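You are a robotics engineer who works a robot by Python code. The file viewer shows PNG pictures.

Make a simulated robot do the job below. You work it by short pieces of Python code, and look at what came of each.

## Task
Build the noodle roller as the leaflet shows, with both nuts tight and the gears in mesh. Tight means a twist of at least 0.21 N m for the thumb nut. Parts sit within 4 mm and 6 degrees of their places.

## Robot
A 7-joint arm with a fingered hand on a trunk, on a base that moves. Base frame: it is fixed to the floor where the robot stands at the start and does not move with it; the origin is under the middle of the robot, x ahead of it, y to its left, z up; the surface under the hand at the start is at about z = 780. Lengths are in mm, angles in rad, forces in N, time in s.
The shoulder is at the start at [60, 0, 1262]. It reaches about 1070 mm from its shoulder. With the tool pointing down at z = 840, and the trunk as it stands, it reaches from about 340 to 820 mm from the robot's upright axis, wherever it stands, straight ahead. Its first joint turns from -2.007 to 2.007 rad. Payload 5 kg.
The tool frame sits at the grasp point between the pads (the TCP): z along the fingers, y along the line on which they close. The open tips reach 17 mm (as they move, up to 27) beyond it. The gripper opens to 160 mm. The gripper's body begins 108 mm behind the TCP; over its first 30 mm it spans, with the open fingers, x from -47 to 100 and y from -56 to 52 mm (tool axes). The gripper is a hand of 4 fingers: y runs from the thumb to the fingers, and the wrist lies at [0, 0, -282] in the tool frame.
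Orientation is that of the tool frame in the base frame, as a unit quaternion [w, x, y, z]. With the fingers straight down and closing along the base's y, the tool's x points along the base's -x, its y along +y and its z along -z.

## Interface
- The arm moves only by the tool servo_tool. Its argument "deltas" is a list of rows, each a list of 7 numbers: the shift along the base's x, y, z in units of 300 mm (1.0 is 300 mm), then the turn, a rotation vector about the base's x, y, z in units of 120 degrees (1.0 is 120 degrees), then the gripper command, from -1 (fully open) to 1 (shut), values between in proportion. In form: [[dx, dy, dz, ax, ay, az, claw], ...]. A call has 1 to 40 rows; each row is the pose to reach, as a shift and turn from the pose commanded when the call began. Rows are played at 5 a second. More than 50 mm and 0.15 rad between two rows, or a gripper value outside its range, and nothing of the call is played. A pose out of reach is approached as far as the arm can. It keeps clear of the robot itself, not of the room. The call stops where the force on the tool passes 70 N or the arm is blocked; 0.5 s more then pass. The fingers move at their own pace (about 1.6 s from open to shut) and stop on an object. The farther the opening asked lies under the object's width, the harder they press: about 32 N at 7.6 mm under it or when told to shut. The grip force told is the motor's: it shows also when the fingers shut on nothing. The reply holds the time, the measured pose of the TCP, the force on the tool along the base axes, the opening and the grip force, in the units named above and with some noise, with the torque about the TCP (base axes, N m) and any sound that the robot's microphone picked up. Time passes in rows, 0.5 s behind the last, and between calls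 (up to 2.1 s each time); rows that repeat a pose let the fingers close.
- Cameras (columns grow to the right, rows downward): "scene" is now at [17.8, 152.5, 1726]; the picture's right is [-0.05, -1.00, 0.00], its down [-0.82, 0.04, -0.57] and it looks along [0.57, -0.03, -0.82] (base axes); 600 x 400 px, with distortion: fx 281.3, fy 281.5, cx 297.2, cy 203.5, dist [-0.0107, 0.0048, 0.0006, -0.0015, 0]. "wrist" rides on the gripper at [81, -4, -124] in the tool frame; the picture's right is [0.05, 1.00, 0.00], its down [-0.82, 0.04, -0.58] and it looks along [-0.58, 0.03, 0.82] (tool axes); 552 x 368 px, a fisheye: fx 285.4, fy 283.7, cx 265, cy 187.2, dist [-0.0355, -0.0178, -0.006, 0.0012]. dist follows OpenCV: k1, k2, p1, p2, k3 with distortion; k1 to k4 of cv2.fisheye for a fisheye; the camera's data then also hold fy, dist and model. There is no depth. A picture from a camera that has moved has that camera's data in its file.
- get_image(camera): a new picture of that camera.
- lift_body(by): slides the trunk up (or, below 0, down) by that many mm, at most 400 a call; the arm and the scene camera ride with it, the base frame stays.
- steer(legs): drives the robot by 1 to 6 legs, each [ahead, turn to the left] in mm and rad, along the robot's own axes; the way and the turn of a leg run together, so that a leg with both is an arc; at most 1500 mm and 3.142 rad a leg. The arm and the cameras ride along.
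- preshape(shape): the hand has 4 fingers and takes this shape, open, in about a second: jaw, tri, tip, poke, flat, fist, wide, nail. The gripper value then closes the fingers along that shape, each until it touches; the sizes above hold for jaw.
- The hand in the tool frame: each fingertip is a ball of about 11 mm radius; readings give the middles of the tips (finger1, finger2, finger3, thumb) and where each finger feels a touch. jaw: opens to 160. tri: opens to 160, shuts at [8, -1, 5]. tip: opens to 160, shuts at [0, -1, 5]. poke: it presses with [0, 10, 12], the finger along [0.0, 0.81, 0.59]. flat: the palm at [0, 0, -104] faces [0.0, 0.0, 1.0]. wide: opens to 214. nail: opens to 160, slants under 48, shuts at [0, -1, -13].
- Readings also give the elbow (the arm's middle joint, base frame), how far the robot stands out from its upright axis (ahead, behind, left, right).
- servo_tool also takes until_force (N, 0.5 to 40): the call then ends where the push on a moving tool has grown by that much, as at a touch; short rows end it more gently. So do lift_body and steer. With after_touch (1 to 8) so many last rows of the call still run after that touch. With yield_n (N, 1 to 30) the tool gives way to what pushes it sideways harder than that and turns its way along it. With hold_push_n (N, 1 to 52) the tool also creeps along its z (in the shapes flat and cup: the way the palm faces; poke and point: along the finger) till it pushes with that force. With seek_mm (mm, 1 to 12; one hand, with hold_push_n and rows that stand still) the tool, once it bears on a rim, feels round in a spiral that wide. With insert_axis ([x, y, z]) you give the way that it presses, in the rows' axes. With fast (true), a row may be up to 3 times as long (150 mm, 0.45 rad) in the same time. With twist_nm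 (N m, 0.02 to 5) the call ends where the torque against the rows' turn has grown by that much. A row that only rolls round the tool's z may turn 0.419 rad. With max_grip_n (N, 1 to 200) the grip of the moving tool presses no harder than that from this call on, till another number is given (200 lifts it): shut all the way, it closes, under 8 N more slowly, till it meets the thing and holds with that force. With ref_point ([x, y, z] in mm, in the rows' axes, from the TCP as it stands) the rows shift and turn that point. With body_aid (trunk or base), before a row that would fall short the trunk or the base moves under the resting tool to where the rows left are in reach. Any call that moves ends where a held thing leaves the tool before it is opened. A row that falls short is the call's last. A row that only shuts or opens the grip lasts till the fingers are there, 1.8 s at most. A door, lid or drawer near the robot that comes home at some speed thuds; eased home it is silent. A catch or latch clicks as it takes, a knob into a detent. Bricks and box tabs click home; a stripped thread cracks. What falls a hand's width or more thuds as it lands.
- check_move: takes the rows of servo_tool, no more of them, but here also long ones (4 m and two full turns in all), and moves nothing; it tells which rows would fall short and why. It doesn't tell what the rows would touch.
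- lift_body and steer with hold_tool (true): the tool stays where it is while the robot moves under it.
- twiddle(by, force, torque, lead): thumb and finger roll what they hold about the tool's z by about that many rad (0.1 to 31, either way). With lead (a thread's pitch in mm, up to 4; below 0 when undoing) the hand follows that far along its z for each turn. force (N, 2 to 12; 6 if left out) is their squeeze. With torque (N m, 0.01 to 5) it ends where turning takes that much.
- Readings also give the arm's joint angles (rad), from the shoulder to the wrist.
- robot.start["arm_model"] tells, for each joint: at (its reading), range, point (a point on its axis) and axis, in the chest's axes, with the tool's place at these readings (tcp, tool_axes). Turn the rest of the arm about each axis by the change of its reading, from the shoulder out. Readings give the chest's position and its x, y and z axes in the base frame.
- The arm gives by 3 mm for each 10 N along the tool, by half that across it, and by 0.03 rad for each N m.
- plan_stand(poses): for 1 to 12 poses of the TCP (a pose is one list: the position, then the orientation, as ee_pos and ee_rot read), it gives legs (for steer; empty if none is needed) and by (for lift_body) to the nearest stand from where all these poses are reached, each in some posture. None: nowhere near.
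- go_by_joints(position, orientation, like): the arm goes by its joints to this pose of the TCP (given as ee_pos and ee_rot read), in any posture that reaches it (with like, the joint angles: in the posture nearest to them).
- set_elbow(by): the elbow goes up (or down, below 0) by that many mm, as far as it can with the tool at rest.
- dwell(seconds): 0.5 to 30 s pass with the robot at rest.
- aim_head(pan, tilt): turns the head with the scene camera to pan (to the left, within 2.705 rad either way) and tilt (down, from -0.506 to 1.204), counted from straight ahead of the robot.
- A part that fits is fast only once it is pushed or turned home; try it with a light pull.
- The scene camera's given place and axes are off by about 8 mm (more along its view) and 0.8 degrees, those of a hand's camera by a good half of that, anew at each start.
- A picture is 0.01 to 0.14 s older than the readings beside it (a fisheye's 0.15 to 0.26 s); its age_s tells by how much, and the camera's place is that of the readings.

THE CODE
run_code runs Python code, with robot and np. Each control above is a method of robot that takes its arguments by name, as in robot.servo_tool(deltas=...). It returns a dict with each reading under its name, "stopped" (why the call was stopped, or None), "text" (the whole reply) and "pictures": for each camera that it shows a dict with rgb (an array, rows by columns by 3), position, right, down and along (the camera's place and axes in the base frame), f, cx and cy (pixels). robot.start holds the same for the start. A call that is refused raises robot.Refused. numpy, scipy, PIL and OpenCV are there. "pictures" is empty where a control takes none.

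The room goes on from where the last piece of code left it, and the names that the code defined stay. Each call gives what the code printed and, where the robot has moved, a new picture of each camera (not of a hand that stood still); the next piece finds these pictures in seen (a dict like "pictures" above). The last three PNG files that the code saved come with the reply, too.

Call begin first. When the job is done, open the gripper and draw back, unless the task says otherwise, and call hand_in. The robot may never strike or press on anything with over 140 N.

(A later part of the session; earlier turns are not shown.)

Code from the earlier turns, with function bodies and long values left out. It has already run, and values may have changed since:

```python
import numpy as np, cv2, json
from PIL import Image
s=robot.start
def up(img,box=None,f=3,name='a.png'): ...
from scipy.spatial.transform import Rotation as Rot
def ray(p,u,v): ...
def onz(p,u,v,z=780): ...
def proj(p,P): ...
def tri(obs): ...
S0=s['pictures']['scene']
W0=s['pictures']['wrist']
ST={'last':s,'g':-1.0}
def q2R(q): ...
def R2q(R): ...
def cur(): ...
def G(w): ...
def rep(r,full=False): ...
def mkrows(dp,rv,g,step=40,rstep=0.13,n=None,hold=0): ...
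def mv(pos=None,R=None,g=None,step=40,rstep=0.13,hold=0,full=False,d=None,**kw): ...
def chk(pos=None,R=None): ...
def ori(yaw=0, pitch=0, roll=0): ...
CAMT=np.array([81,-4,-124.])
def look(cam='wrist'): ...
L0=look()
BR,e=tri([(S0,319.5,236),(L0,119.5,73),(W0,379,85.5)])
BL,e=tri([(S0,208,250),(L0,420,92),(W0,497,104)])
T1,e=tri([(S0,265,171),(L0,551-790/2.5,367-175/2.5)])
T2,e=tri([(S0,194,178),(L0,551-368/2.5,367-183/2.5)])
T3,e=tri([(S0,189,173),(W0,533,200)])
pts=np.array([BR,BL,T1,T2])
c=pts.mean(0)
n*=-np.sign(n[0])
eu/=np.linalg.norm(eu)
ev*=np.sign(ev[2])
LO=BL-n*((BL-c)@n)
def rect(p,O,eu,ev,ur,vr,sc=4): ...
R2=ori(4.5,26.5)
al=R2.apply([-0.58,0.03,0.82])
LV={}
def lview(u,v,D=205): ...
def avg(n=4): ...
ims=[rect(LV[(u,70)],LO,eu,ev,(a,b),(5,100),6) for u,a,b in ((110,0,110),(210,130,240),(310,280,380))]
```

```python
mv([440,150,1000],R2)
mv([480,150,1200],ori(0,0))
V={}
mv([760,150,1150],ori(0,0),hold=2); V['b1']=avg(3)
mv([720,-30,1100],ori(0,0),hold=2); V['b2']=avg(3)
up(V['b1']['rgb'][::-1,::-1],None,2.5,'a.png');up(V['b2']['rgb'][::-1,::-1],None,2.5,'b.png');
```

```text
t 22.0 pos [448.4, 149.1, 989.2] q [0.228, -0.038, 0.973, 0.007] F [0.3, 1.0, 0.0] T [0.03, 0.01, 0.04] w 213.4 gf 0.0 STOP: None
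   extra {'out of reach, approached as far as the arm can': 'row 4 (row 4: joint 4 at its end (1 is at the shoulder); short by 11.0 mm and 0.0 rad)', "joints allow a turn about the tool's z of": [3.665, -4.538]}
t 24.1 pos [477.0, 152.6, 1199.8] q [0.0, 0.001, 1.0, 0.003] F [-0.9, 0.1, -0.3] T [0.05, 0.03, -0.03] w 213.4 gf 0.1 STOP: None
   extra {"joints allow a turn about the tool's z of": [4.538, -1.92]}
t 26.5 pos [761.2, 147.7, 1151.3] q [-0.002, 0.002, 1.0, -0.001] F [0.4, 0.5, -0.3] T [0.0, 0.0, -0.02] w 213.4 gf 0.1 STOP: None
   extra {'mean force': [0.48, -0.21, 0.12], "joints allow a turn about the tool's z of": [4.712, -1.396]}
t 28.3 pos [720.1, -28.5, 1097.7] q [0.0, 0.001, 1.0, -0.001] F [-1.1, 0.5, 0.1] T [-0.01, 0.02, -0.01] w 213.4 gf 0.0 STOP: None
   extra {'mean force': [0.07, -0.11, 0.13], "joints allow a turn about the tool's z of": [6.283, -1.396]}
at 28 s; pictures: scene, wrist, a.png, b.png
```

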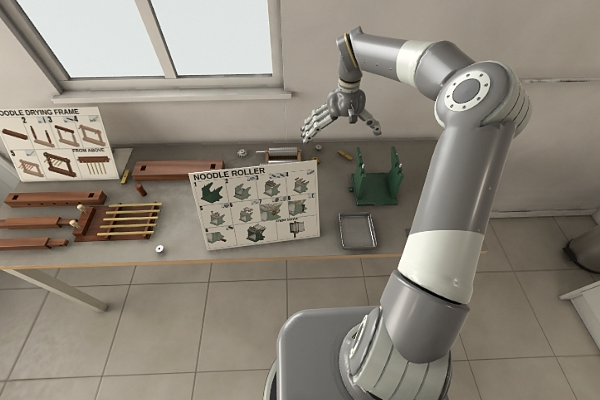

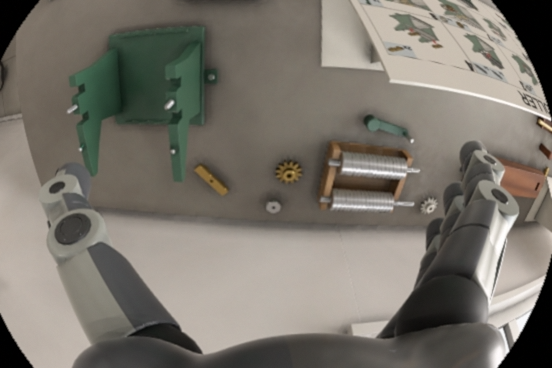

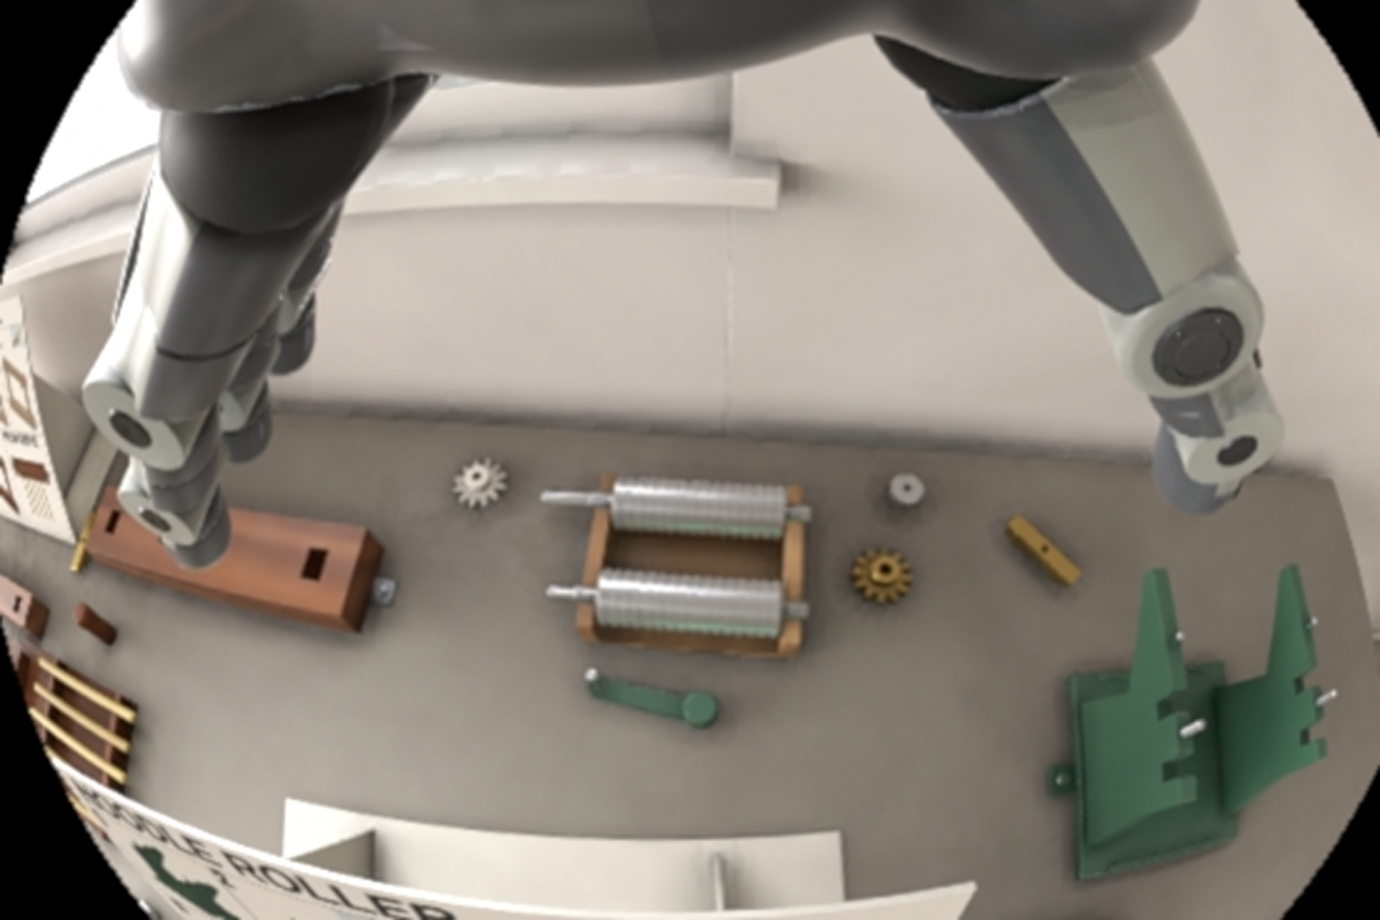

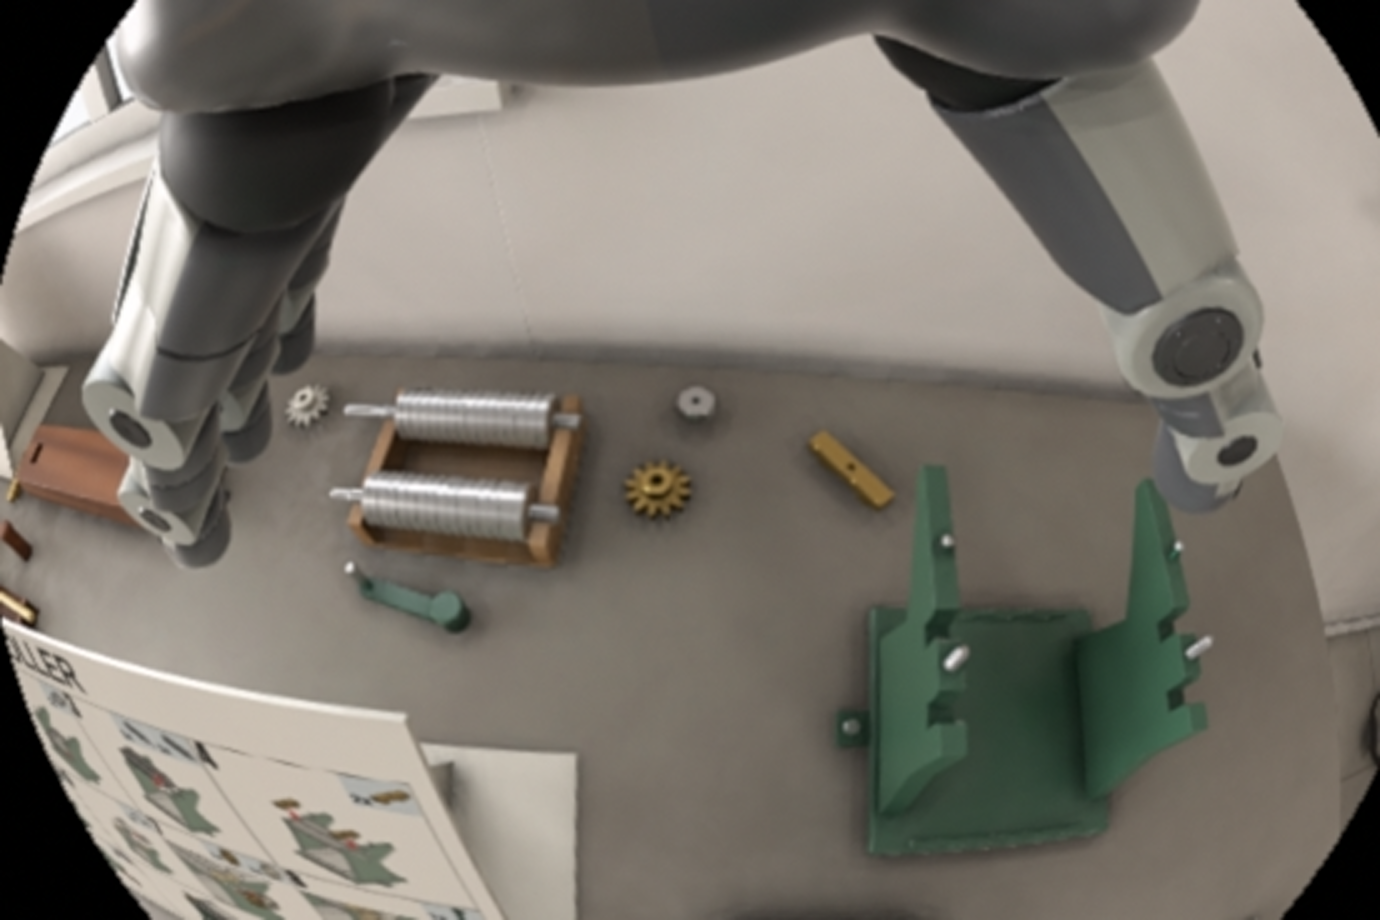

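```python
def camoff(p,r):
    R=q2R(r['ee_rot']);return R.inv().apply(p['position']-np.array(r['ee_pos'])),R.inv().apply(np.array([p['right'],p['down'],p['along']]))
rr=robot.get_image(camera='wrist');print(rr.keys());print(rr['text'])
a,b=camoff(rr['pictures']['wrist'],ST['last']);print(a,(b*1000))
a,b=camoff(W0,s);print(a,(b*1000))
def viewpose(target,R,D):
    al=R.apply([-0.577,0.0295,0.8162]);return np.array(target)-al*D-R.apply([83.1,-5,-122.4])
tg=LO+210*eu+160*ev
cands=[]
for yaw,pitch,spin,D in [(5,0,0,300),(40,15,0,330),(-35,15,0,330),(5,26,50,280),(5,26,-50,280),(5,10,85,300),(5,10,-85,300),(5,48,0,260)]:
    R=ori(yaw,pitch);al=R.apply([-0.577,0.0295,0.8162]);R=Rot.from_rotvec(al*np.radians(spin))*R
    t=viewpose(tg,R,D);cands.append((t,R));print(yaw,pitch,spin,t,R.apply([0,0,1])*100, 'wrist',t+R.apply([0,0,-282]))
    print('  ',robot.plan_stand(poses=[list(map(float,t))+R2q(R)])['text'])
```

```text
dict_keys(['stopped', 'text', 'taken', 'pictures'])
taken
[  81.4   -4.6 -125.1] [[  51.5  998.7   -0.1]
 [-816.    42.  -576.4]
 [-575.6   29.7  817.1]]
[  83.1   -5.  -122.4] [[  50.1  998.7   -0.7]
 [-815.1   40.5 -577.8]
 [-577.    29.5  816.2]]
5 0 0 [ 488.2  243.5 1044.9] [   0.    0. -100.] wrist [ 488.2  243.5 1326.9]
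   legs: []
by: 0.0
40 15 0 [ 472.   160.5 1036.6] [ 19.8  16.6 -96.6] wrist [ 416.1  113.6 1309. ]
   legs: []
by: 0.0
-35 15 0 [ 458.7  332.6 1036.6] [ 21.2 -14.8 -96.6] wrist [ 398.9  374.5 1309. ]
   legs: []
by: 0.0
5 26 50 [461.7 243.7 984.8] [ 47.6  49.4 -72.8] wrist [ 327.5  104.4 1190. ]
   legs: []
by: 100.0
5 26 -50 [461.7 239.4 983.9] [ 59.3 -38.3 -70.8] wrist [ 294.4  347.5 1183.5]
   legs: []
by: 0.0
5 10 85 [ 470.4  244.2 1029.7] [ 46.1  63.9 -61.5] wrist [ 340.3   63.9 1203.2]
   legs: []
by: 100.0
5 10 -85 [ 470.1  238.6 1028.7] [ 61.9 -50.1 -60.5] wrist [ 295.5  379.8 1199.3]
   legs: []
by: 0.0
5 48 0 [466.6 242.8 932.8] [ 74.    6.5 -66.9] wrist [ 257.9  224.6 1121.5]
   legs: []
by: 0.0
at 28 s; pictures: scene, wrist
```

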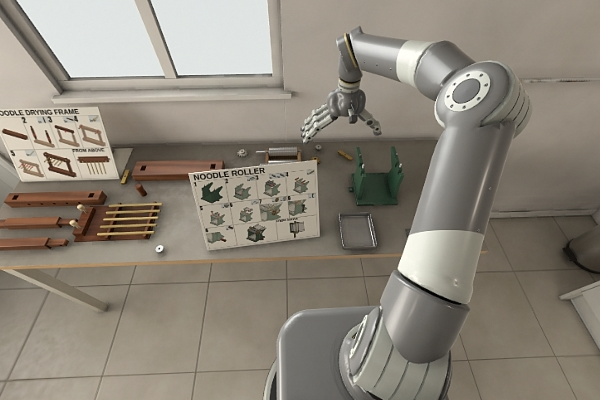

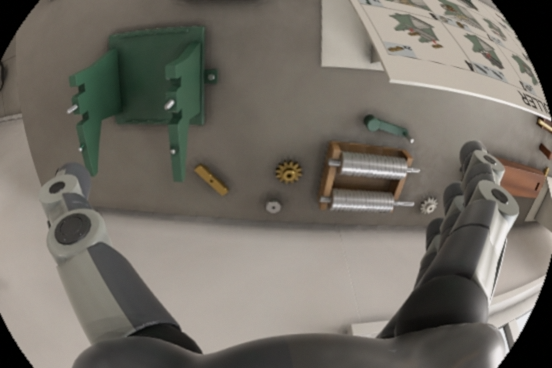

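```python
np.set_printoptions(precision=2,suppress=True,linewidth=170)
for i in range(6):
    r=robot.dwell(seconds=0.5);p=look();a,b=camoff(p,r)
    print(r['clock'],r['ee_pos'],r['ee_rot'],p['position'],p['along']*1000,a,r['joint angles'],r['robot x, y, heading'],r['chest position'])
print(r['text'])
```

```text
28.8 [720.1, -28.3, 1097.7] [0.0, 0.001, 1.0, -0.001] [ 638.7  -32.4 1222.8] [ 575.6   26.6 -817.3] [  81.39   -4.51 -125.09] [0.531, 0.922, 0.873, 1.283, -1.131, 1.48, -1.639] [-0.5, -2.1, -0.0] [1.2, 0.0, 1261.7]
29.3 [720.1, -28.3, 1097.7] [0.0, 0.001, 1.0, -0.001] [ 638.7  -32.5 1222.8] [ 575.6   26.7 -817.3] [  81.39   -4.61 -125.09] [0.531, 0.922, 0.874, 1.283, -1.131, 1.48, -1.639] [-0.5, -2.1, -0.0] [1.2, -0.1, 1261.7]
29.8 [720.1, -28.3, 1097.7] [0.0, 0.001, 1.0, -0.001] [ 638.7  -32.5 1222.8] [ 575.6   26.7 -817.3] [  81.39   -4.61 -125.09] [0.531, 0.922, 0.874, 1.283, -1.131, 1.48, -1.639] [-0.5, -2.1, -0.0] [1.2, -0.1, 1261.7]
30.3 [720.1, -28.3, 1097.7] [0.0, 0.001, 1.0, -0.001] [ 638.7  -32.4 1222.8] [ 575.6   26.7 -817.3] [  81.39   -4.51 -125.09] [0.531, 0.922, 0.874, 1.283, -1.131, 1.48, -1.639] [-0.5, -2.1, -0.0] [1.2, -0.1, 1261.7]
30.8 [720.1, -28.3, 1097.7] [0.0, 0.001, 1.0, -0.001] [ 638.7  -32.5 1222.8] [ 575.6   26.7 -817.2] [  81.39   -4.61 -125.09] [0.531, 0.922, 0.874, 1.283, -1.131, 1.48, -1.639] [-0.5, -2.1, -0.0] [1.2, -0.1, 1261.7]
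31.3 [720.1, -28.3, 1097.7] [0.0, 0.001, 1.0, -0.001] [ 638.7  -32.5 1222.8] [ 575.6   26.7 -817.3] [  81.39   -4.61 -125.09] [0.531, 0.922, 0.874, 1.283, -1.131, 1.48, -1.639] [-0.5, -2.1, -0.0] [1.2, -0.1, 1261.7]
clock: 31.3
ee_pos: [720.1, -28.3, 1097.7]
ee_rot: [0.0, 0.001, 1.0, -0.001]
ft_force: [-0.2, -0.2, -0.6]
mean force: [-0.25, 0.16, 0.04]
torque: [0.0, 0.0, 0.0]
grip_width: 213.4
gripper_force: 0.1
shape: wide
fingertips: [[30.2, 118.8, -12.1], [0.2, 118.9, -12.2], [-30.6, 119.0, -11.7], [0.5, -120.7, -16.0]]
joint angles: [0.531, 0.922, 0.874, 1.283, -1.131, 1.48, -1.639]
elbow: [353.0, -140.5, 1475.9]
trunk travel left (down, up): [-871.0, 119.0]
robot x, y, heading: [-0.5, -2.1, -0.0]
stands out: [772.0, 302.0, 345.0, 345.0]
chest position: [1.2, -0.1, 1261.7]
chest axes: [[1.0, 0.0, -0.0001], [0.0, 1.0, 0.0], [0.0001, 0.0, 1.0]]
head pan, tilt: [-0.052, 0.965]
at 31 s; pictures: scene, wrist
```

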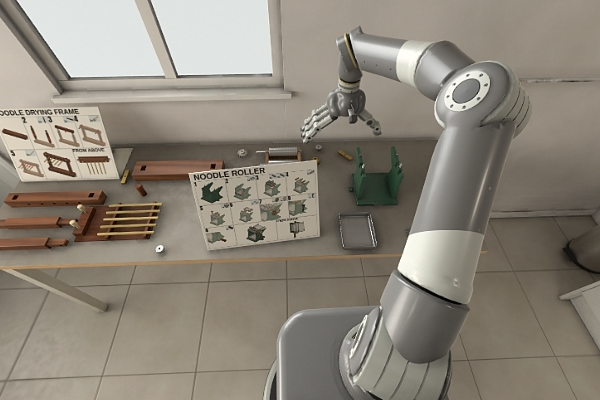

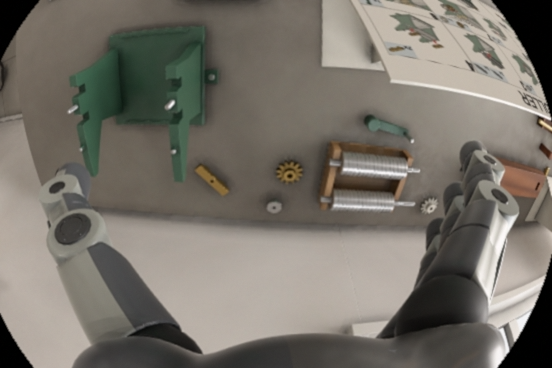

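```python
def shot(n=2,cam='wrist',t=0.5):
    r=robot.dwell(seconds=t);ST['last']=r
    ps=[look(cam) for i in range(n)];p=dict(ps[-1]);p['rgb']=np.mean([q['rgb'] for q in ps],0).round().astype(np.uint8)
    p['r']={k:v for k,v in r.items() if k not in('pictures','text')};return p
CAL=[]
mv([500,100,1170],ori(0,0))
for i in (0,1,2,4,6):
    t,R=cands[i];mv(t+[0,0,20],R);p=shot();CAL.append(p);print('   ',camoff(p,p['r'])[0],p['r']['joint angles'])
Image.fromarray(np.vstack([np.hstack([CAL[0]['rgb'],CAL[1]['rgb']]),np.hstack([CAL[2]['rgb'],CAL[3]['rgb']])])).save('a.png')
```

```text
t 33.2 pos [502.3, 101.1, 1168.9] q [0.002, -0.002, 1.0, -0.001] F [0.2, 0.4, 0.2] T [-0.01, 0.0, 0.0] w 213.4 gf 0.1 STOP: None
   extra {"joints allow a turn about the tool's z of": [4.538, -1.92]}
t 34.7 pos [484.4, 242.4, 1067.1] q [-0.003, -0.04, 0.999, 0.002] F [-0.1, -0.3, -0.9] T [-0.02, -0.02, 0.01] w 213.4 gf 0.0 STOP: None
   extra {"joints allow a turn about the tool's z of": [6.283, -2.269]}
    [  82.08   -3.07 -124.24] [0.309, 0.656, 1.042, 1.965, -1.0, 1.103, -0.867]
t 36.9 pos [473.3, 157.6, 1055.8] q [0.123, -0.338, 0.932, 0.048] F [0.1, 0.5, -0.2] T [0.03, 0.05, 0.0] w 213.4 gf 0.0 STOP: None
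   extra {"joints allow a turn about the tool's z of": [6.283, -1.745]}
    [  82.93   -2.81 -123.28] [0.808, 0.557, 1.264, 2.334, -1.108, 0.634, -1.285]
t 40.0 pos [459.9, 333.3, 1054.8] q [0.122, 0.297, 0.946, -0.043] F [-0.3, -1.3, -0.4] T [0.02, -0.01, -0.03] w 213.4 gf 0.1 STOP: None
   extra {"joints allow a turn about the tool's z of": [2.967, -3.142]}
    [  82.57   -5.15 -123.56] [-0.192, 0.618, 0.801, 1.923, -1.192, 1.129, 0.216]
t 43.1 pos [460.9, 239.3, 1004.5] q [0.231, -0.319, 0.869, -0.302] F [-0.1, -1.4, 0.0] T [-0.01, -0.01, 0.03] w 213.4 gf 0.0 STOP: None
   extra {"joints allow a turn about the tool's z of": [4.014, -2.443]}
    [  83.51   -2.85 -123.37] [-0.494, 0.672, 0.538, 2.206, -1.824, 1.311, -0.468]
t 45.1 pos [470.9, 236.5, 1049.1] q [0.103, -0.549, 0.708, -0.431] F [-0.2, -0.8, 0.1] T [0.0, 0.03, 0.03] w 213.4 gf 0.0 STOP: None
   extra {"joints allow a turn about the tool's z of": [4.363, -1.745]}
    [  80.72   -3.11 -123.07] [-0.628, 0.641, 0.435, 2.131, -1.761, 1.471, -1.26]
at 46 s; pictures: scene, wrist, a.png
```

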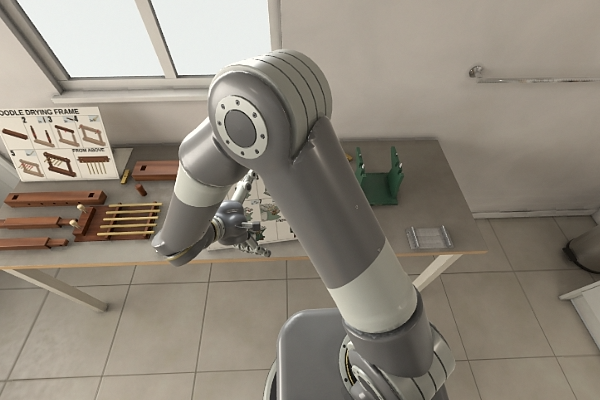

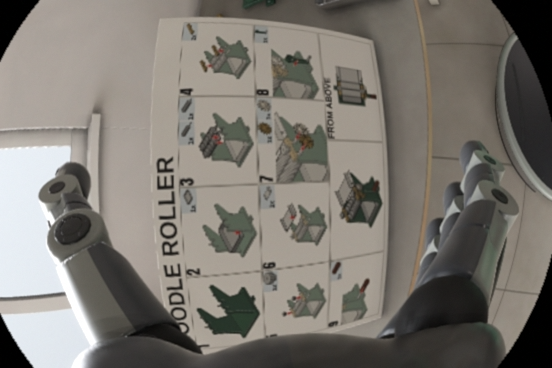

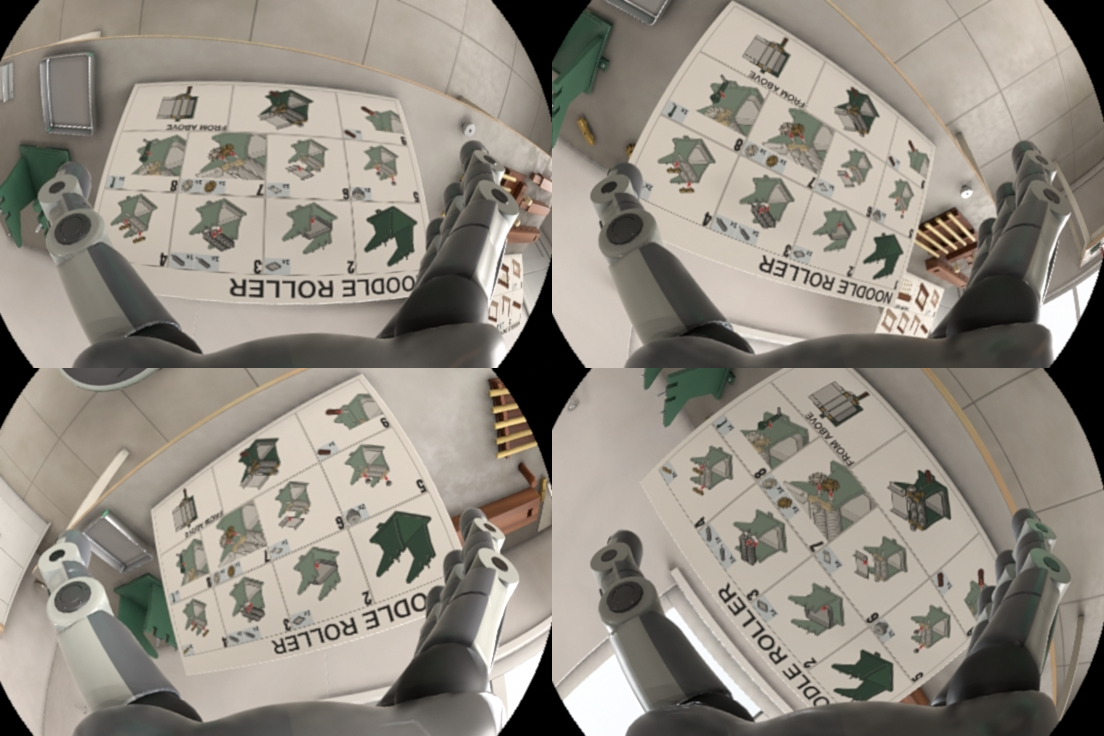

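```python
import io,contextlib
def quiet(f,*a,**k):
    b=io.StringIO()
    with contextlib.redirect_stdout(b): r=f(*a,**k)
    if isinstance(r,dict) and (r.get('stopped') or 'out of reach' in r.get('text','')): print(b.getvalue())
    return r
quiet(mv,cands[0][0]+[0,0,20],cands[0][1])
for yaw,pitch,spin,D,u,v in [(5,20,0,225,210,220),(25,15,40,290,250,200),(5,5,65,290,210,220),(20,25,0,230,300,200),(-10,25,-25,250,130,200),(5,45,0,240,210,230)]:
    R=ori(yaw,pitch);al=R.apply([-0.577,0.0295,0.8162]);R=Rot.from_rotvec(al*np.radians(spin))*R
    t=viewpose(LO+u*eu+v*ev,R,D)
    tips=t+R.apply([[30,119,-12],[-30,119,-12],[0,-121,-16]]);cl=((tips-LO)@n).min()-11
    print('clear',cl)
    if cl<25: t=t+n*(25-cl)
    quiet(mv,t,R);p=shot();CAL.append(p);print('   ',camoff(p,p['r'])[0],p['r']['joint angles'])
quiet(mv,[480,150,1120],ori(0,0));
```

```text
clear 54.703052530021395
    [  81.44   -3.36 -123.99] [-0.166, 0.508, 0.452, 2.112, -1.14, 0.496, -0.347]
clear 116.34328167009367
    [  84.55   -5.6  -124.39] [0.871, 0.661, 1.103, 2.264, -0.38, 0.408, -1.26]
clear 64.34418690454042
    [  81.02   -4.97 -125.3 ] [0.74, 0.588, 1.108, 2.29, 0.075, 0.154, -0.695]
clear 52.18162745051907
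    [  82.57   -3.28 -124.39] [-0.257, 0.407, 0.016, 2.342, -0.614, -0.058, -0.997]
clear 55.33661157973444
    [  82.17   -3.   -123.92] [-1.41, 0.784, -0.607, 1.824, -0.419, 0.77, -0.778]
clear 78.80143405838653
    [  81.76   -3.38 -125.16] [-1.656, 0.908, -1.007, 2.4, -0.136, -0.456, -0.206]
at 64 s; pictures: scene, wrist
```

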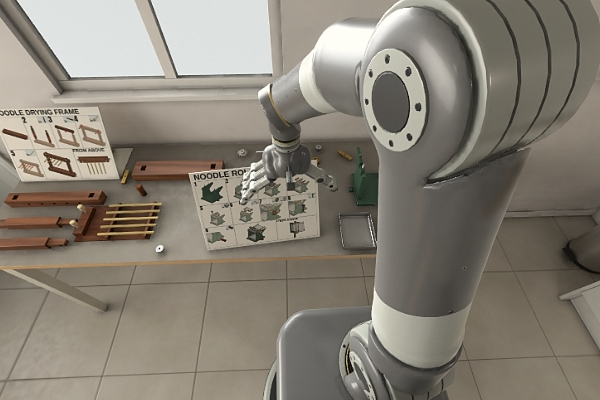

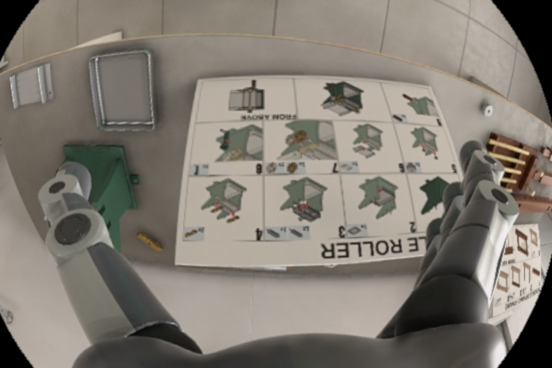

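```python
from scipy.optimize import least_squares
SC=2.0;UR=(-10,430);VR=(-10,320)
def gray(im): 
    g=cv2.cvtColor(im,cv2.COLOR_RGB2GRAY).astype(np.float32);return cv2.GaussianBlur(g,(0,0),1.2)
ref=gray(rect(L0,LO,eu,ev,UR,VR,SC))
m=np.zeros(ref.shape,np.uint8);m[60:600,50:800]=255;m[:200,680:]=0
fe=cv2.goodFeaturesToTrack(cv2.GaussianBlur(ref,(0,0),2),120,0.03,25,mask=m,blockSize=15)[:,0].astype(int)
views=CAL+[L0]+list(LV.values())
obs=[]
for vi,p in enumerate(views):
    g=gray(rect(p,LO,eu,ev,UR,VR,SC));cnt=0;dd=[]
    for fi,(x,y) in enumerate(fe):
        T=ref[y-20:y+21,x-20:x+21];Wn=g[y-40:y+41,x-40:x+41]
        if Wn.shape!=(81,81): continue
        c_=cv2.matchTemplate(Wn,T,cv2.TM_CCOEFF_NORMED);_,mx,_,(a,b)=cv2.minMaxLoc(c_)
        if mx<0.9 or a in(0,40) or b in(0,40): continue
        sa=0.5*(c_[b,a-1]-c_[b,a+1])/(c_[b,a-1]-2*mx+c_[b,a+1]);sb=0.5*(c_[b-1,a]-c_[b+1,a])/(c_[b-1,a]-2*mx+c_[b+1,a])
        X=x+a-20+sa;Y=y+b-20+sb;P=LO+(UR[0]+X/SC)*eu+(VR[1]-Y/SC)*ev;uv=proj(p,P)[0]
        if not(10<uv[0]<540 and 8<uv[1]<330): continue
        obs.append((vi,fi,uv[0],uv[1]));cnt+=1;dd.append((X-x,Y-y))
    print(vi,cnt,np.median(dd,0)/SC)
obs=np.array(obs)
FUV=np.stack([UR[0]+fe[:,0]/SC,VR[1]-fe[:,1]/SC],1)
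def adj(p,x,mode):
    q=dict(p)
    if mode=='cam':
        M=np.array([p['right'],p['down'],p['along']]).T;pos=p['position']
    else:
        R=q2R(p['r']['ee_rot']);M=R.as_matrix()@np.array([[.0501,.9987,-.0007],[-.8151,.0405,-.5778],[-.577,.0295,.8162]]).T;pos=np.array(p['r']['ee_pos'])+R.apply([82,-4,-124])
    q['position']=pos+M@x[:3];M2=M@Rot.from_rotvec(x[3:6]/1000).as_matrix();q['right'],q['down'],q['along']=M2.T;return q
def solve(mode,vs):
    o=obs[np.isin(obs[:,0],vs)]
    def res(x):
        Rp=Rot.from_rotvec(x[9:12]/1000);P=Rp.apply((FUV[:,:1]-210)*eu*(1+x[12]/1000)+(FUV[:,1:]-150)*ev*(1+x[13]/1000)+(FUV[:,1:]-150)*eu*x[14]/1000+((FUV[:,:1]-210)*(FUV[:,1:]-150))*(eu*x[15]+ev*x[16])/1e5+((FUV[:,:1]-210)**2)*(eu*x[17]+ev*x[18])/1e5+((FUV[:,1:]-150)**2)*(eu*x[19]+ev*x[20])/1e5)+LO+210*eu+150*ev+x[6:9]
        out=[]
        for vi in vs:
            k=o[o[:,0]==vi];out.append((proj(adj(views[vi],x,mode),P[k[:,1].astype(int)])-k[:,2:]))
        res.per=[np.round(np.median(a,0),2) for a in out]
        return np.concatenate(out).ravel()
    r=least_squares(res,np.zeros(21),loss='soft_l1',f_scale=0.5);e=res(r.x);print(mode,r.x[:12],'med abs',np.median(abs(e)),'rms',e.std());print(np.array(res.per).T);return r.x
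xc=solve('cam',list(range(len(views))));xc2=solve('cam',list(range(len(CAL))));xe=solve('ee',list(range(len(CAL))))
```

```text
0 115 [-2.57  0.24]
1 119 [-1.34  1.  ]
2 113 [-1.97 -0.64]
3 111 [-0.38  2.82]
4 112 [2.91 2.66]
5 110 [-2.44 -0.79]
6 119 [-2.48 -0.58]
7 119 [ 0.33 -5.46]
8 99 [-0.11  0.09]
9 106 [-5.44  1.96]
10 101 [-3.33 -0.63]
11 120 [-0. -0.]
12 88 [-6.09 -0.32]
13 97 [-1.47 -1.53]
14 85 [ 1.81 -1.5 ]
15 64 [0.49 0.48]
16 76 [-0.93  0.19]
17 73 [-4.7   3.24]
18 52 [-3.06  3.09]
19 45 [-1.92  2.68]
20 44 [-0.48  2.56]
cam [-5.09  1.72 -8.74  2.9   4.89 -7.43 -0.05 -1.71 -0.13 -6.76 51.43  8.57] med abs 0.45641611634223267 rms 0.7639807847074865
[[-0.68  0.3   0.29 -0.11  0.36 -0.03 -0.46  0.36 -0.27 -1.41 -1.03  1.24 -0.65  0.82  0.54  0.04  1.28 -0.43  0.73 -0.36 -0.54]
 [-0.13 -0.33  0.52 -0.13  0.75  0.02  1.64 -0.87  0.15  0.29  0.51 -0.97 -0.25 -0.86  0.35  0.08 -1.32  1.34 -0.42 -0.16  0.3 ]]
cam [-5.87  1.91 -8.23  2.86  7.48 -8.42  0.16 -1.43 -0.3  -6.93 50.37 10.72] med abs 0.3535328811606746 rms 0.6295745942684766
[[-0.55  0.23  0.47  0.07  0.29  0.37 -0.34  0.39  0.01 -1.06 -0.55]
 [-0.27 -0.41  0.26 -0.14  0.8  -0.18  1.42 -1.27  0.11  0.04  0.18]]
ee [-4.28  3.98 -6.47  6.91  3.76 -6.42  1.6  -1.23  0.41 -2.11 52.14 10.56] med abs 0.3232708783877243 rms 0.6176931123405971
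[[-0.19  0.68  0.39 -0.34 -0.07  0.57 -1.22 -0.01  1.01  0.05 -0.74]
 [ 0.4  -0.53 -0.27 -1.54  0.29  0.14  0.21 -0.15  0.16 -0.04  0.34]]
at 64 s; pictures: none, as the robot has not moved
```

```python
def plane(x):
    Rp=Rot.from_rotvec(x[9:12]/1000);U=FUV[:,:1]-210;W=FUV[:,1:]-150
    return Rp.apply(U*eu*(1+x[12]/1000)+W*ev*(1+x[13]/1000)+W*eu*x[14]/1000+U*W*(eu*x[15]+ev*x[16])/1e5+U*U*(eu*x[17]+ev*x[18])/1e5+W*W*(eu*x[19]+ev*x[20])/1e5)+LO+210*eu+150*ev+x[6:9]
def solve2(mode,vs,intr=True,sp=1.0,sr=2.0):
    o=obs[np.isin(obs[:,0],vs)];ks=[o[o[:,0]==vi] for vi in vs]
    def res(x):
        P=plane(x);out=[];pr=[]
        for j,vi in enumerate(vs):
            k=ks[j];dv=x[26+6*j:32+6*j];q=adj(views[vi],x[:6]+dv,mode)
            if intr:
                q['f']=q['f']+x[21];q['fy']=q['fy']+x[21]+x[25];q['cx']=q['cx']+x[22];q['cy']=q['cy']+x[23];q['dist']=q['dist']+np.array([x[24]/1000,0,0,0])
            out.append((proj(q,P[k[:,1].astype(int)])-k[:,2:]).ravel()/0.25);pr+=list(dv[:3]/sp)+list(dv[3:]/sr)
        res.e=np.concatenate(out)*0.25
        return np.concatenate(out+[np.array(pr)*2,x[21:26]/10])
    x0=np.zeros(26+6*len(vs));x0[:21]=xc2
    r=least_squares(res,x0,loss='soft_l1',f_scale=2);res(r.x);print(mode,'HE',r.x[:6],'intr',r.x[21:26],'med',np.median(abs(res.e)),'rms',res.e.std());d=r.x[26:].reshape(-1,6);print(d.T,d.std(0));return r.x
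vs=list(range(len(CAL)))
x1=solve2('cam',vs);x2=solve2('ee',vs);x3=solve2('cam',vs,False)
```

```text
cam HE [-4.85  1.54 -7.35  0.78  4.58 -6.1 ] intr [ 0.14  0.28  0.3  -0.62  0.05] med 0.06805511955684551 rms 0.1280055192107257
[[-0.62  0.03  0.29  0.16  0.41  0.28  0.06  0.31  0.27 -0.72 -0.8 ]
 [-0.22 -0.49  0.24 -0.19  0.46 -0.28  1.24 -0.93  0.02  0.3   0.05]
 [ 0.67 -0.75 -0.26  0.29 -0.65  0.23  1.22  0.19 -0.06 -1.22  0.22]
 [ 0.17  0.31 -0.87  0.25 -0.53  0.23 -0.75  1.31 -0.24  0.06  0.13]
 [ 0.17  1.35  1.07 -0.26  0.54 -0.41 -1.01  0.94  0.44 -3.27 -0.83]
 [ 1.47  0.46  0.03 -1.59  1.25 -1.12  2.46 -1.79 -1.44 -0.68  1.3 ]] [0.43 0.54 0.65 0.57 1.24 1.39]
ee HE [-4.51  2.37 -5.21  0.75  4.73 -8.3 ] intr [ 0.18  0.11  0.27 -0.96  0.08] med 0.06903065883379611 rms 0.12838375541938898
[[-0.01  0.14  0.03 -0.07 -0.32  0.72 -0.77  0.1   0.97 -0.14 -0.44]
 [ 0.49 -0.86 -0.43 -1.56  0.33  0.36 -0.05 -0.04  0.33  0.11  0.53]
 [ 0.36 -0.3  -0.15  0.5   1.    0.59 -0.21 -0.32 -0.38 -0.91 -0.02]
 [-0.23 -0.01 -0.56  0.43  0.21  0.47 -0.63  0.77 -1.03  0.4   0.11]
 [-0.71  1.7   1.7  -1.57 -0.01 -0.46 -1.45 -0.02  2.12 -0.07 -0.42]
 [ 0.22 -0.32 -1.41 -0.7  -1.2   2.39  1.13  1.05  0.5  -0.66 -0.36]] [0.47 0.62 0.52 0.53 1.2  1.09]
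cam HE [-4.91  1.5  -7.23  1.75  3.75 -6.23] intr [ 0. -0. -0.  0.  0.] med 0.06766870159117389 rms 0.12835454513104094
[[-0.62  0.01  0.27  0.15  0.4   0.3   0.06  0.33  0.25 -0.67 -0.78]
 [-0.26 -0.5   0.23 -0.19  0.44 -0.26  1.23 -0.91  0.05  0.32  0.06]
 [ 0.68 -0.74 -0.26  0.3  -0.61  0.21  1.21  0.21 -0.06 -1.23  0.17]
 [ 0.02  0.31 -0.87  0.27 -0.57  0.25 -0.85  1.37 -0.15  0.09  0.21]
 [ 0.17  1.34  1.16 -0.21  0.56 -0.46 -1.04  0.91  0.44 -3.33 -0.86]
 [ 1.44  0.42  0.07 -1.55  1.29 -1.17  2.37 -1.75 -1.58 -0.6   1.31]] [0.42 0.53 0.65 0.6  1.26 1.38]
at 64 s; pictures: none, as the robot has not moved
```

```python
HE={'cam':x3[:6].copy(),'ee':x2[:6].copy()}
def cc(p):
    if p['model']!='fisheye' or p.get('corr'): return p
    a=adj(p,HE['cam'],'cam')
    if 'r' in p:
        b=adj(p,HE['ee'],'ee');a['position']=(a['position']+b['position'])/2
        M=Rot.from_matrix(np.array([np.array([q['right'],q['down'],q['along']]).T for q in(a,b)])).mean().as_matrix();a['right'],a['down'],a['along']=M.T
    a['corr']=True;return a
def T(*o): 
    X,e=tri([(cc(p),u,v) for p,u,v in o]);return X,e
def fl(x,y,f=2.5): return 551-(x+0.5)/f+0.5,367-(y+0.5)/f+0.5
b1,b2=V['b1'],V['b2']
print('stud L top',T((b1,*fl(1200,725)),(b2,*fl(963,652)),(W0,297.5,198)))
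print('stud R top',T((b1,*fl(1333,694)),(b2,*fl(1208,641)),(W0,225,194.5)))
print('arm L tip',T((b1,*fl(1156,571)),(b2,*fl(935,467)),(W0,289.5,233)))
print('screw L',T((b1,*fl(1061,779)),(b2,*fl(851,727)),(W0,302,163)))
print('base FL',T((b1,*fl(1080,878)),(b2,*fl(870,853)),(W0,300.5,131)))
print('nut',T((b1,*fl(906,488)),(b2,*fl(696,401))))
print('gear',T((b1,*fl(884,568)),(b2,*fl(657,480))))
print('crankpin',T((b1,*fl(591,675)),(b2,*fl(350,568))))
print('crankhub',T((b1,*fl(701,708)),(b2,*fl(449,606))))
print('longshaft end',T((b1,*fl(543,496)),(b2,*fl(346,410))))
print('shortshaft end',T((b1,*fl(548,591)),(b2,*fl(332,493))))
print('sill corner',onz(cc(b1),*fl(778,205),1000),T((b1,*fl(778,205)),(b2,*fl(500,109))),tri([(cc(b1),*fl(778,205)),(S0,291,98)]))
```

```text
stud L top (array([ 737.94, -143.12,  932.74]), [1.8, 1.7, 3.0])
stud R top (array([ 734.75, -287.89,  935.72]), [1.8, 1.9, 2.5])
arm L tip (array([ 852.96, -144.66,  913.91]), [1.4, 2.6, 1.5])
screw L (array([ 738.41, -117.09,  784.98]), [1.3, 1.9, 1.3])
base FL (array([ 653.9 , -130.93,  784.53]), [2.0, 1.2, 1.7])
nut (array([988.83,  -3.25, 793.37]), [0.1, 0.1])
gear (array([915.44,  20.  , 790.37]), [0.5, 0.5])
crankpin (array([810.34, 229.74, 814.89]), [0.5, 0.5])
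crankhub (array([798.52, 153.93, 795.14]), [0.4, 0.4])
longshaft end (array([952.83, 288.44, 811.84]), [0.5, 0.5])
shortshaft end (array([872.39, 270.48, 811.33]), [0.5, 0.5])
sill corner [1080.03  118.02 1000.  ] (array([1033.07,  120.77, 1031.76]), [1.0, 1.0]) (array([ 962.2 ,  125.19, 1077.58]), [4.2, 4.2])
at 64 s; pictures: none, as the robot has not moved
```

```python
def view(name,target,yaw,pitch,D,roll=0,minz=None):
    R=ori(yaw,pitch,roll);t=viewpose(target,R,D)
    r=quiet(mv,t,R);V[name]=p=shot(3);print(name,p['r']['ee_pos'],p['r']['joint angles']);return p
def show(p,name='a.png',box=None,f=2.5,flip=True,gam=1.0):
    im=p['rgb']
    if gam!=1: im=(255*(im/255.)**gam).astype(np.uint8)
    if box is not None: im=im[box[1]:box[3],box[0]:box[2]]
    if flip: im=im[::-1,::-1]
    up(im,None,f,name)
quiet(mv,[560,-210,1120],ori(0,0))
print(robot.set_elbow(by=100)['text'])
view('f1',[735,-213,850],0,0,290)
view('f2',[735,-213,830],0,-22,300)
show(V['f1'],'a.png',gam=0.7);show(V['f2'],'b.png',gam=0.7)
```

```text
clock: 67.0
ee_pos: [560.7, -211.8, 1117.2]
ee_rot: [0.0, 0.001, 1.0, -0.002]
ft_force: [-0.4, 1.5, 1.4]
torque: [0.0, -0.01, -0.02]
grip_width: 213.4
gripper_force: 0.0
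shape: wide
fingertips: [[30.2, 118.8, -12.1], [0.2, 118.9, -12.2], [-30.6, 119.0, -11.7], [0.5, -120.7, -16.0]]
joint angles: [0.192, 0.45, -0.258, 1.754, -0.171, 1.117, -2.375]
elbow: [258.4, -48.4, 1595.1]
out of reach, approached as far as the arm can: row 1
trunk travel left (down, up): [-871.0, 119.0]
robot x, y, heading: [-0.5, -2.1, -0.0]
stands out: [627.0, 302.0, 345.0, 347.0]
chest position: [-0.5, 0.5, 1262.0]
chest axes: [[1.0, 0.0, 0.0], [0.0, 1.0, -0.0002], [0.0, 0.0002, 1.0]]
head pan, tilt: [-0.052, 0.965]
f1 [653.5, -215.4, 965.5] [0.215, 0.862, -0.195, 1.473, -0.058, 0.962, -2.304]
f2 [693.8, -216.4, 977.2] [0.204, 1.318, -0.288, 0.586, -0.489, 1.977, -2.58]
at 71 s; pictures: scene, wrist, a.png, b.png
```

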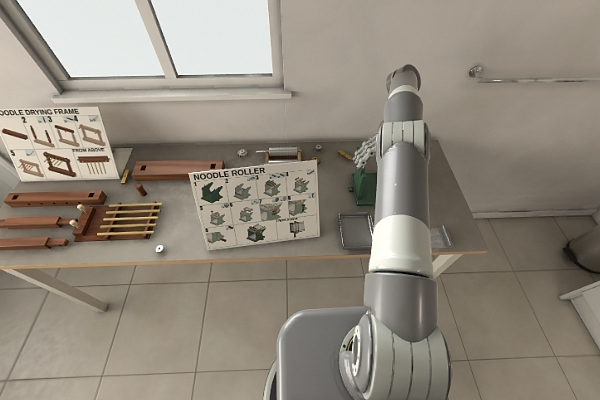

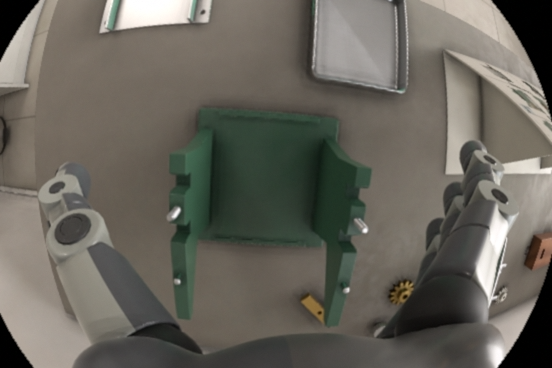

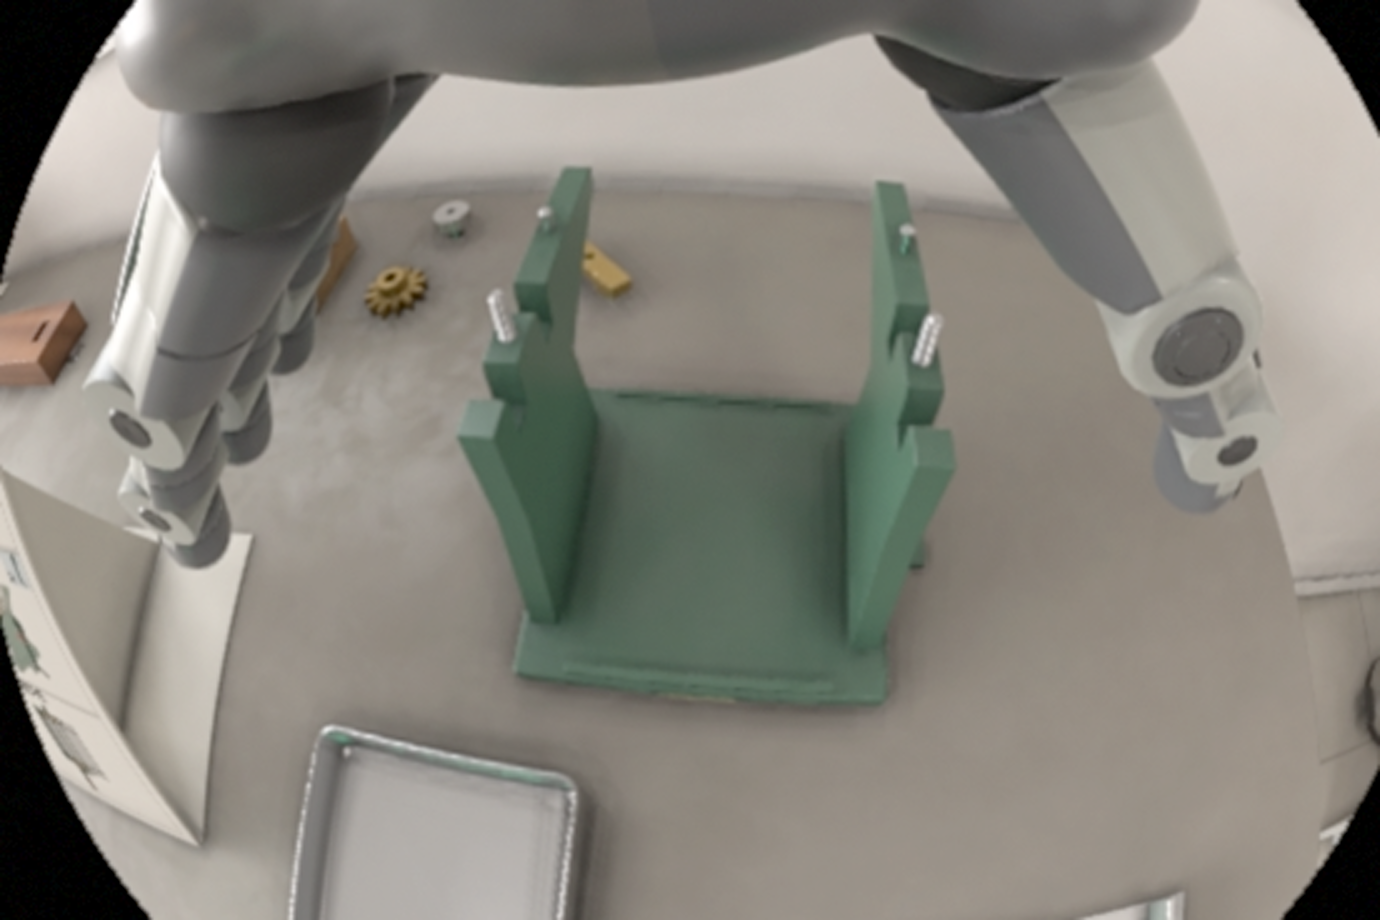

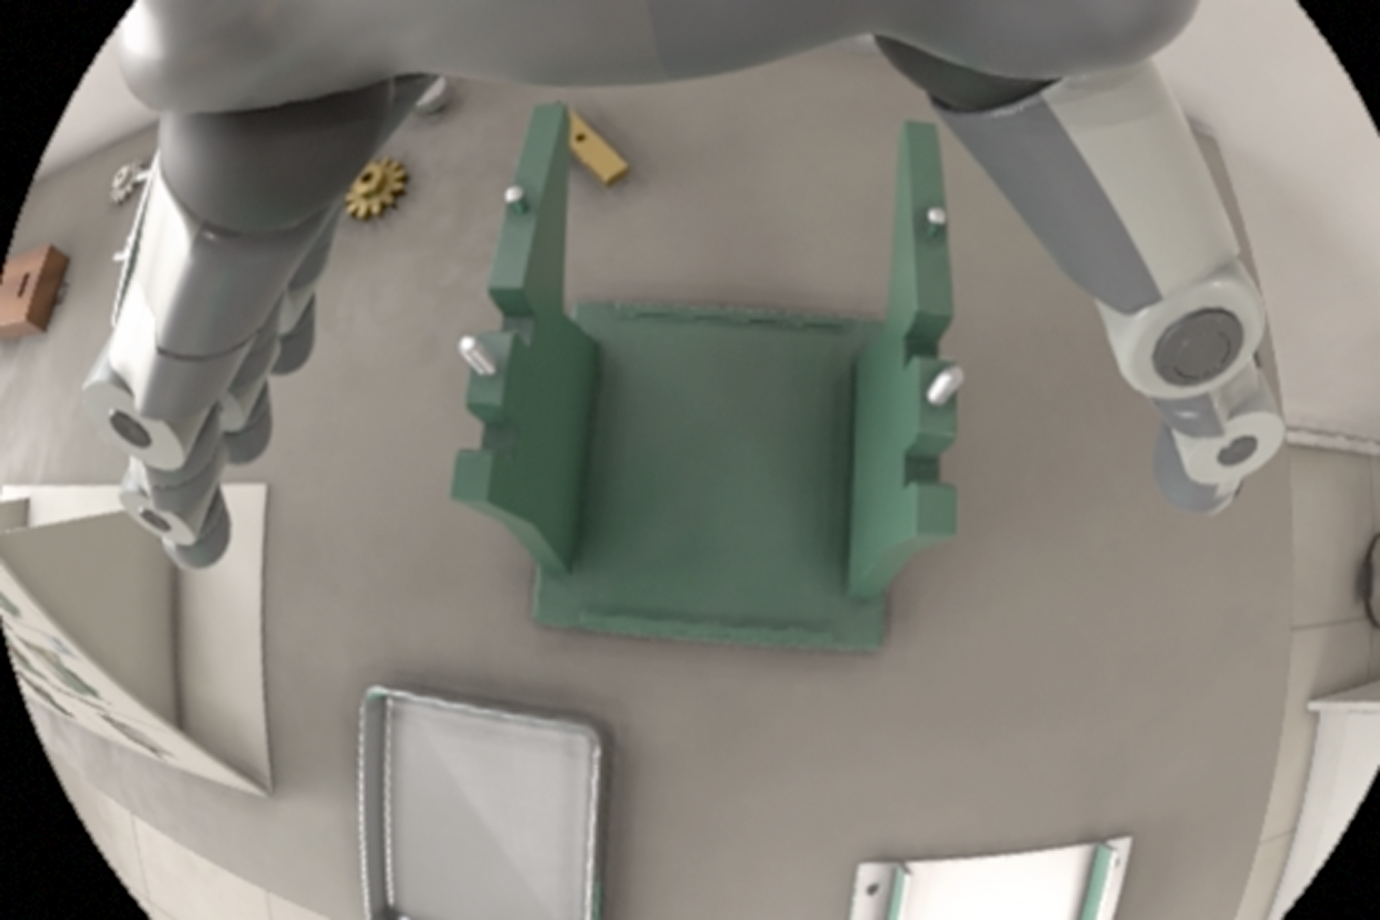

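```python
quiet(mv,[640,-300,1030],ori(0,0))
R=ori(90,15);t=viewpose([755,-285,880],R,260);print(t);chk(t+[0,0,40],R)
R=ori(-80,0);t=viewpose([745,-170,890],R,270);print(t);chk(t+[0,0,40],R)
```

```text
[ 757.67 -372.88  949.43]
would fall short: row 6, 7, 8, 9, 10 (row 6: joint 7 at its end (1 is at the shoulder); short by 13.0 mm and 0.157 rad; no clear posture reaches the last pose from here; it does with the base 200.0 mm ahead and 0.0 to the left; it does with the tool turned by [0.0, -0.506, -0.14] rad about the base axes; with body_aid the robot looks for a place from which the rows are in reach)
fingertips at the last pose, as now bent (base frame): [[640.0, -407.0, 991.0], [640.0, -378.0, 999.0], [640.0, -349.0, 1007.0], [879.0, -379.0, 1003.0]]
[729.46 -98.93 987.97]
every row is in reach
fingertips at the last pose, as now bent (base frame): [[843.0, -51.0, 1038.0], [848.0, -80.0, 1038.0], [853.0, -110.0, 1038.0], [613.0, -122.0, 1042.0]]
at 72 s; pictures: scene, wrist
```

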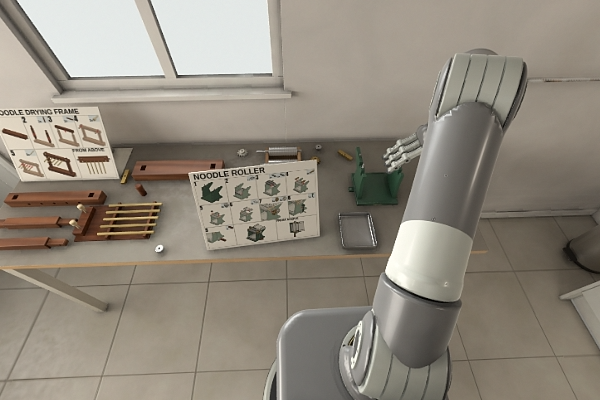

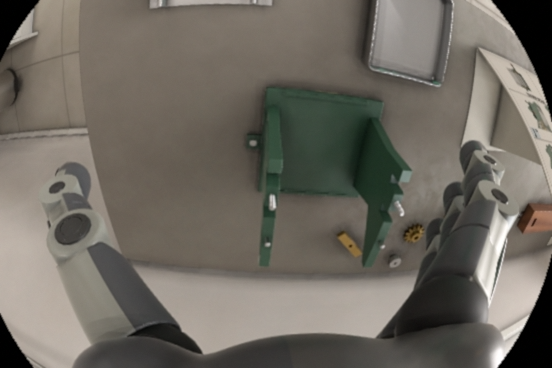

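```python
V['f3']=shot(3)
quiet(mv,[700,-150,1030],ori(-45,0))
view('f4',[745,-170,890],-85,0,270)
quiet(mv,[720,-210,1020],ori(-135,0))
view('f5',[735,-213,850],-180,-28,310)
show(V['f4'],'a.png',gam=0.7);show(V['f5'],'b.png',gam=0.7)
```

```text
f4 [738.9, -93.7, 987.4] [-0.164, 1.011, -0.534, 1.23, 0.194, 1.208, -0.853]
f5 [756.2, -209.7, 1013.1] [-0.155, 0.916, -0.744, 1.592, 1.117, 0.792, 0.099]
at 80 s; pictures: scene, wrist, a.png, b.png
```

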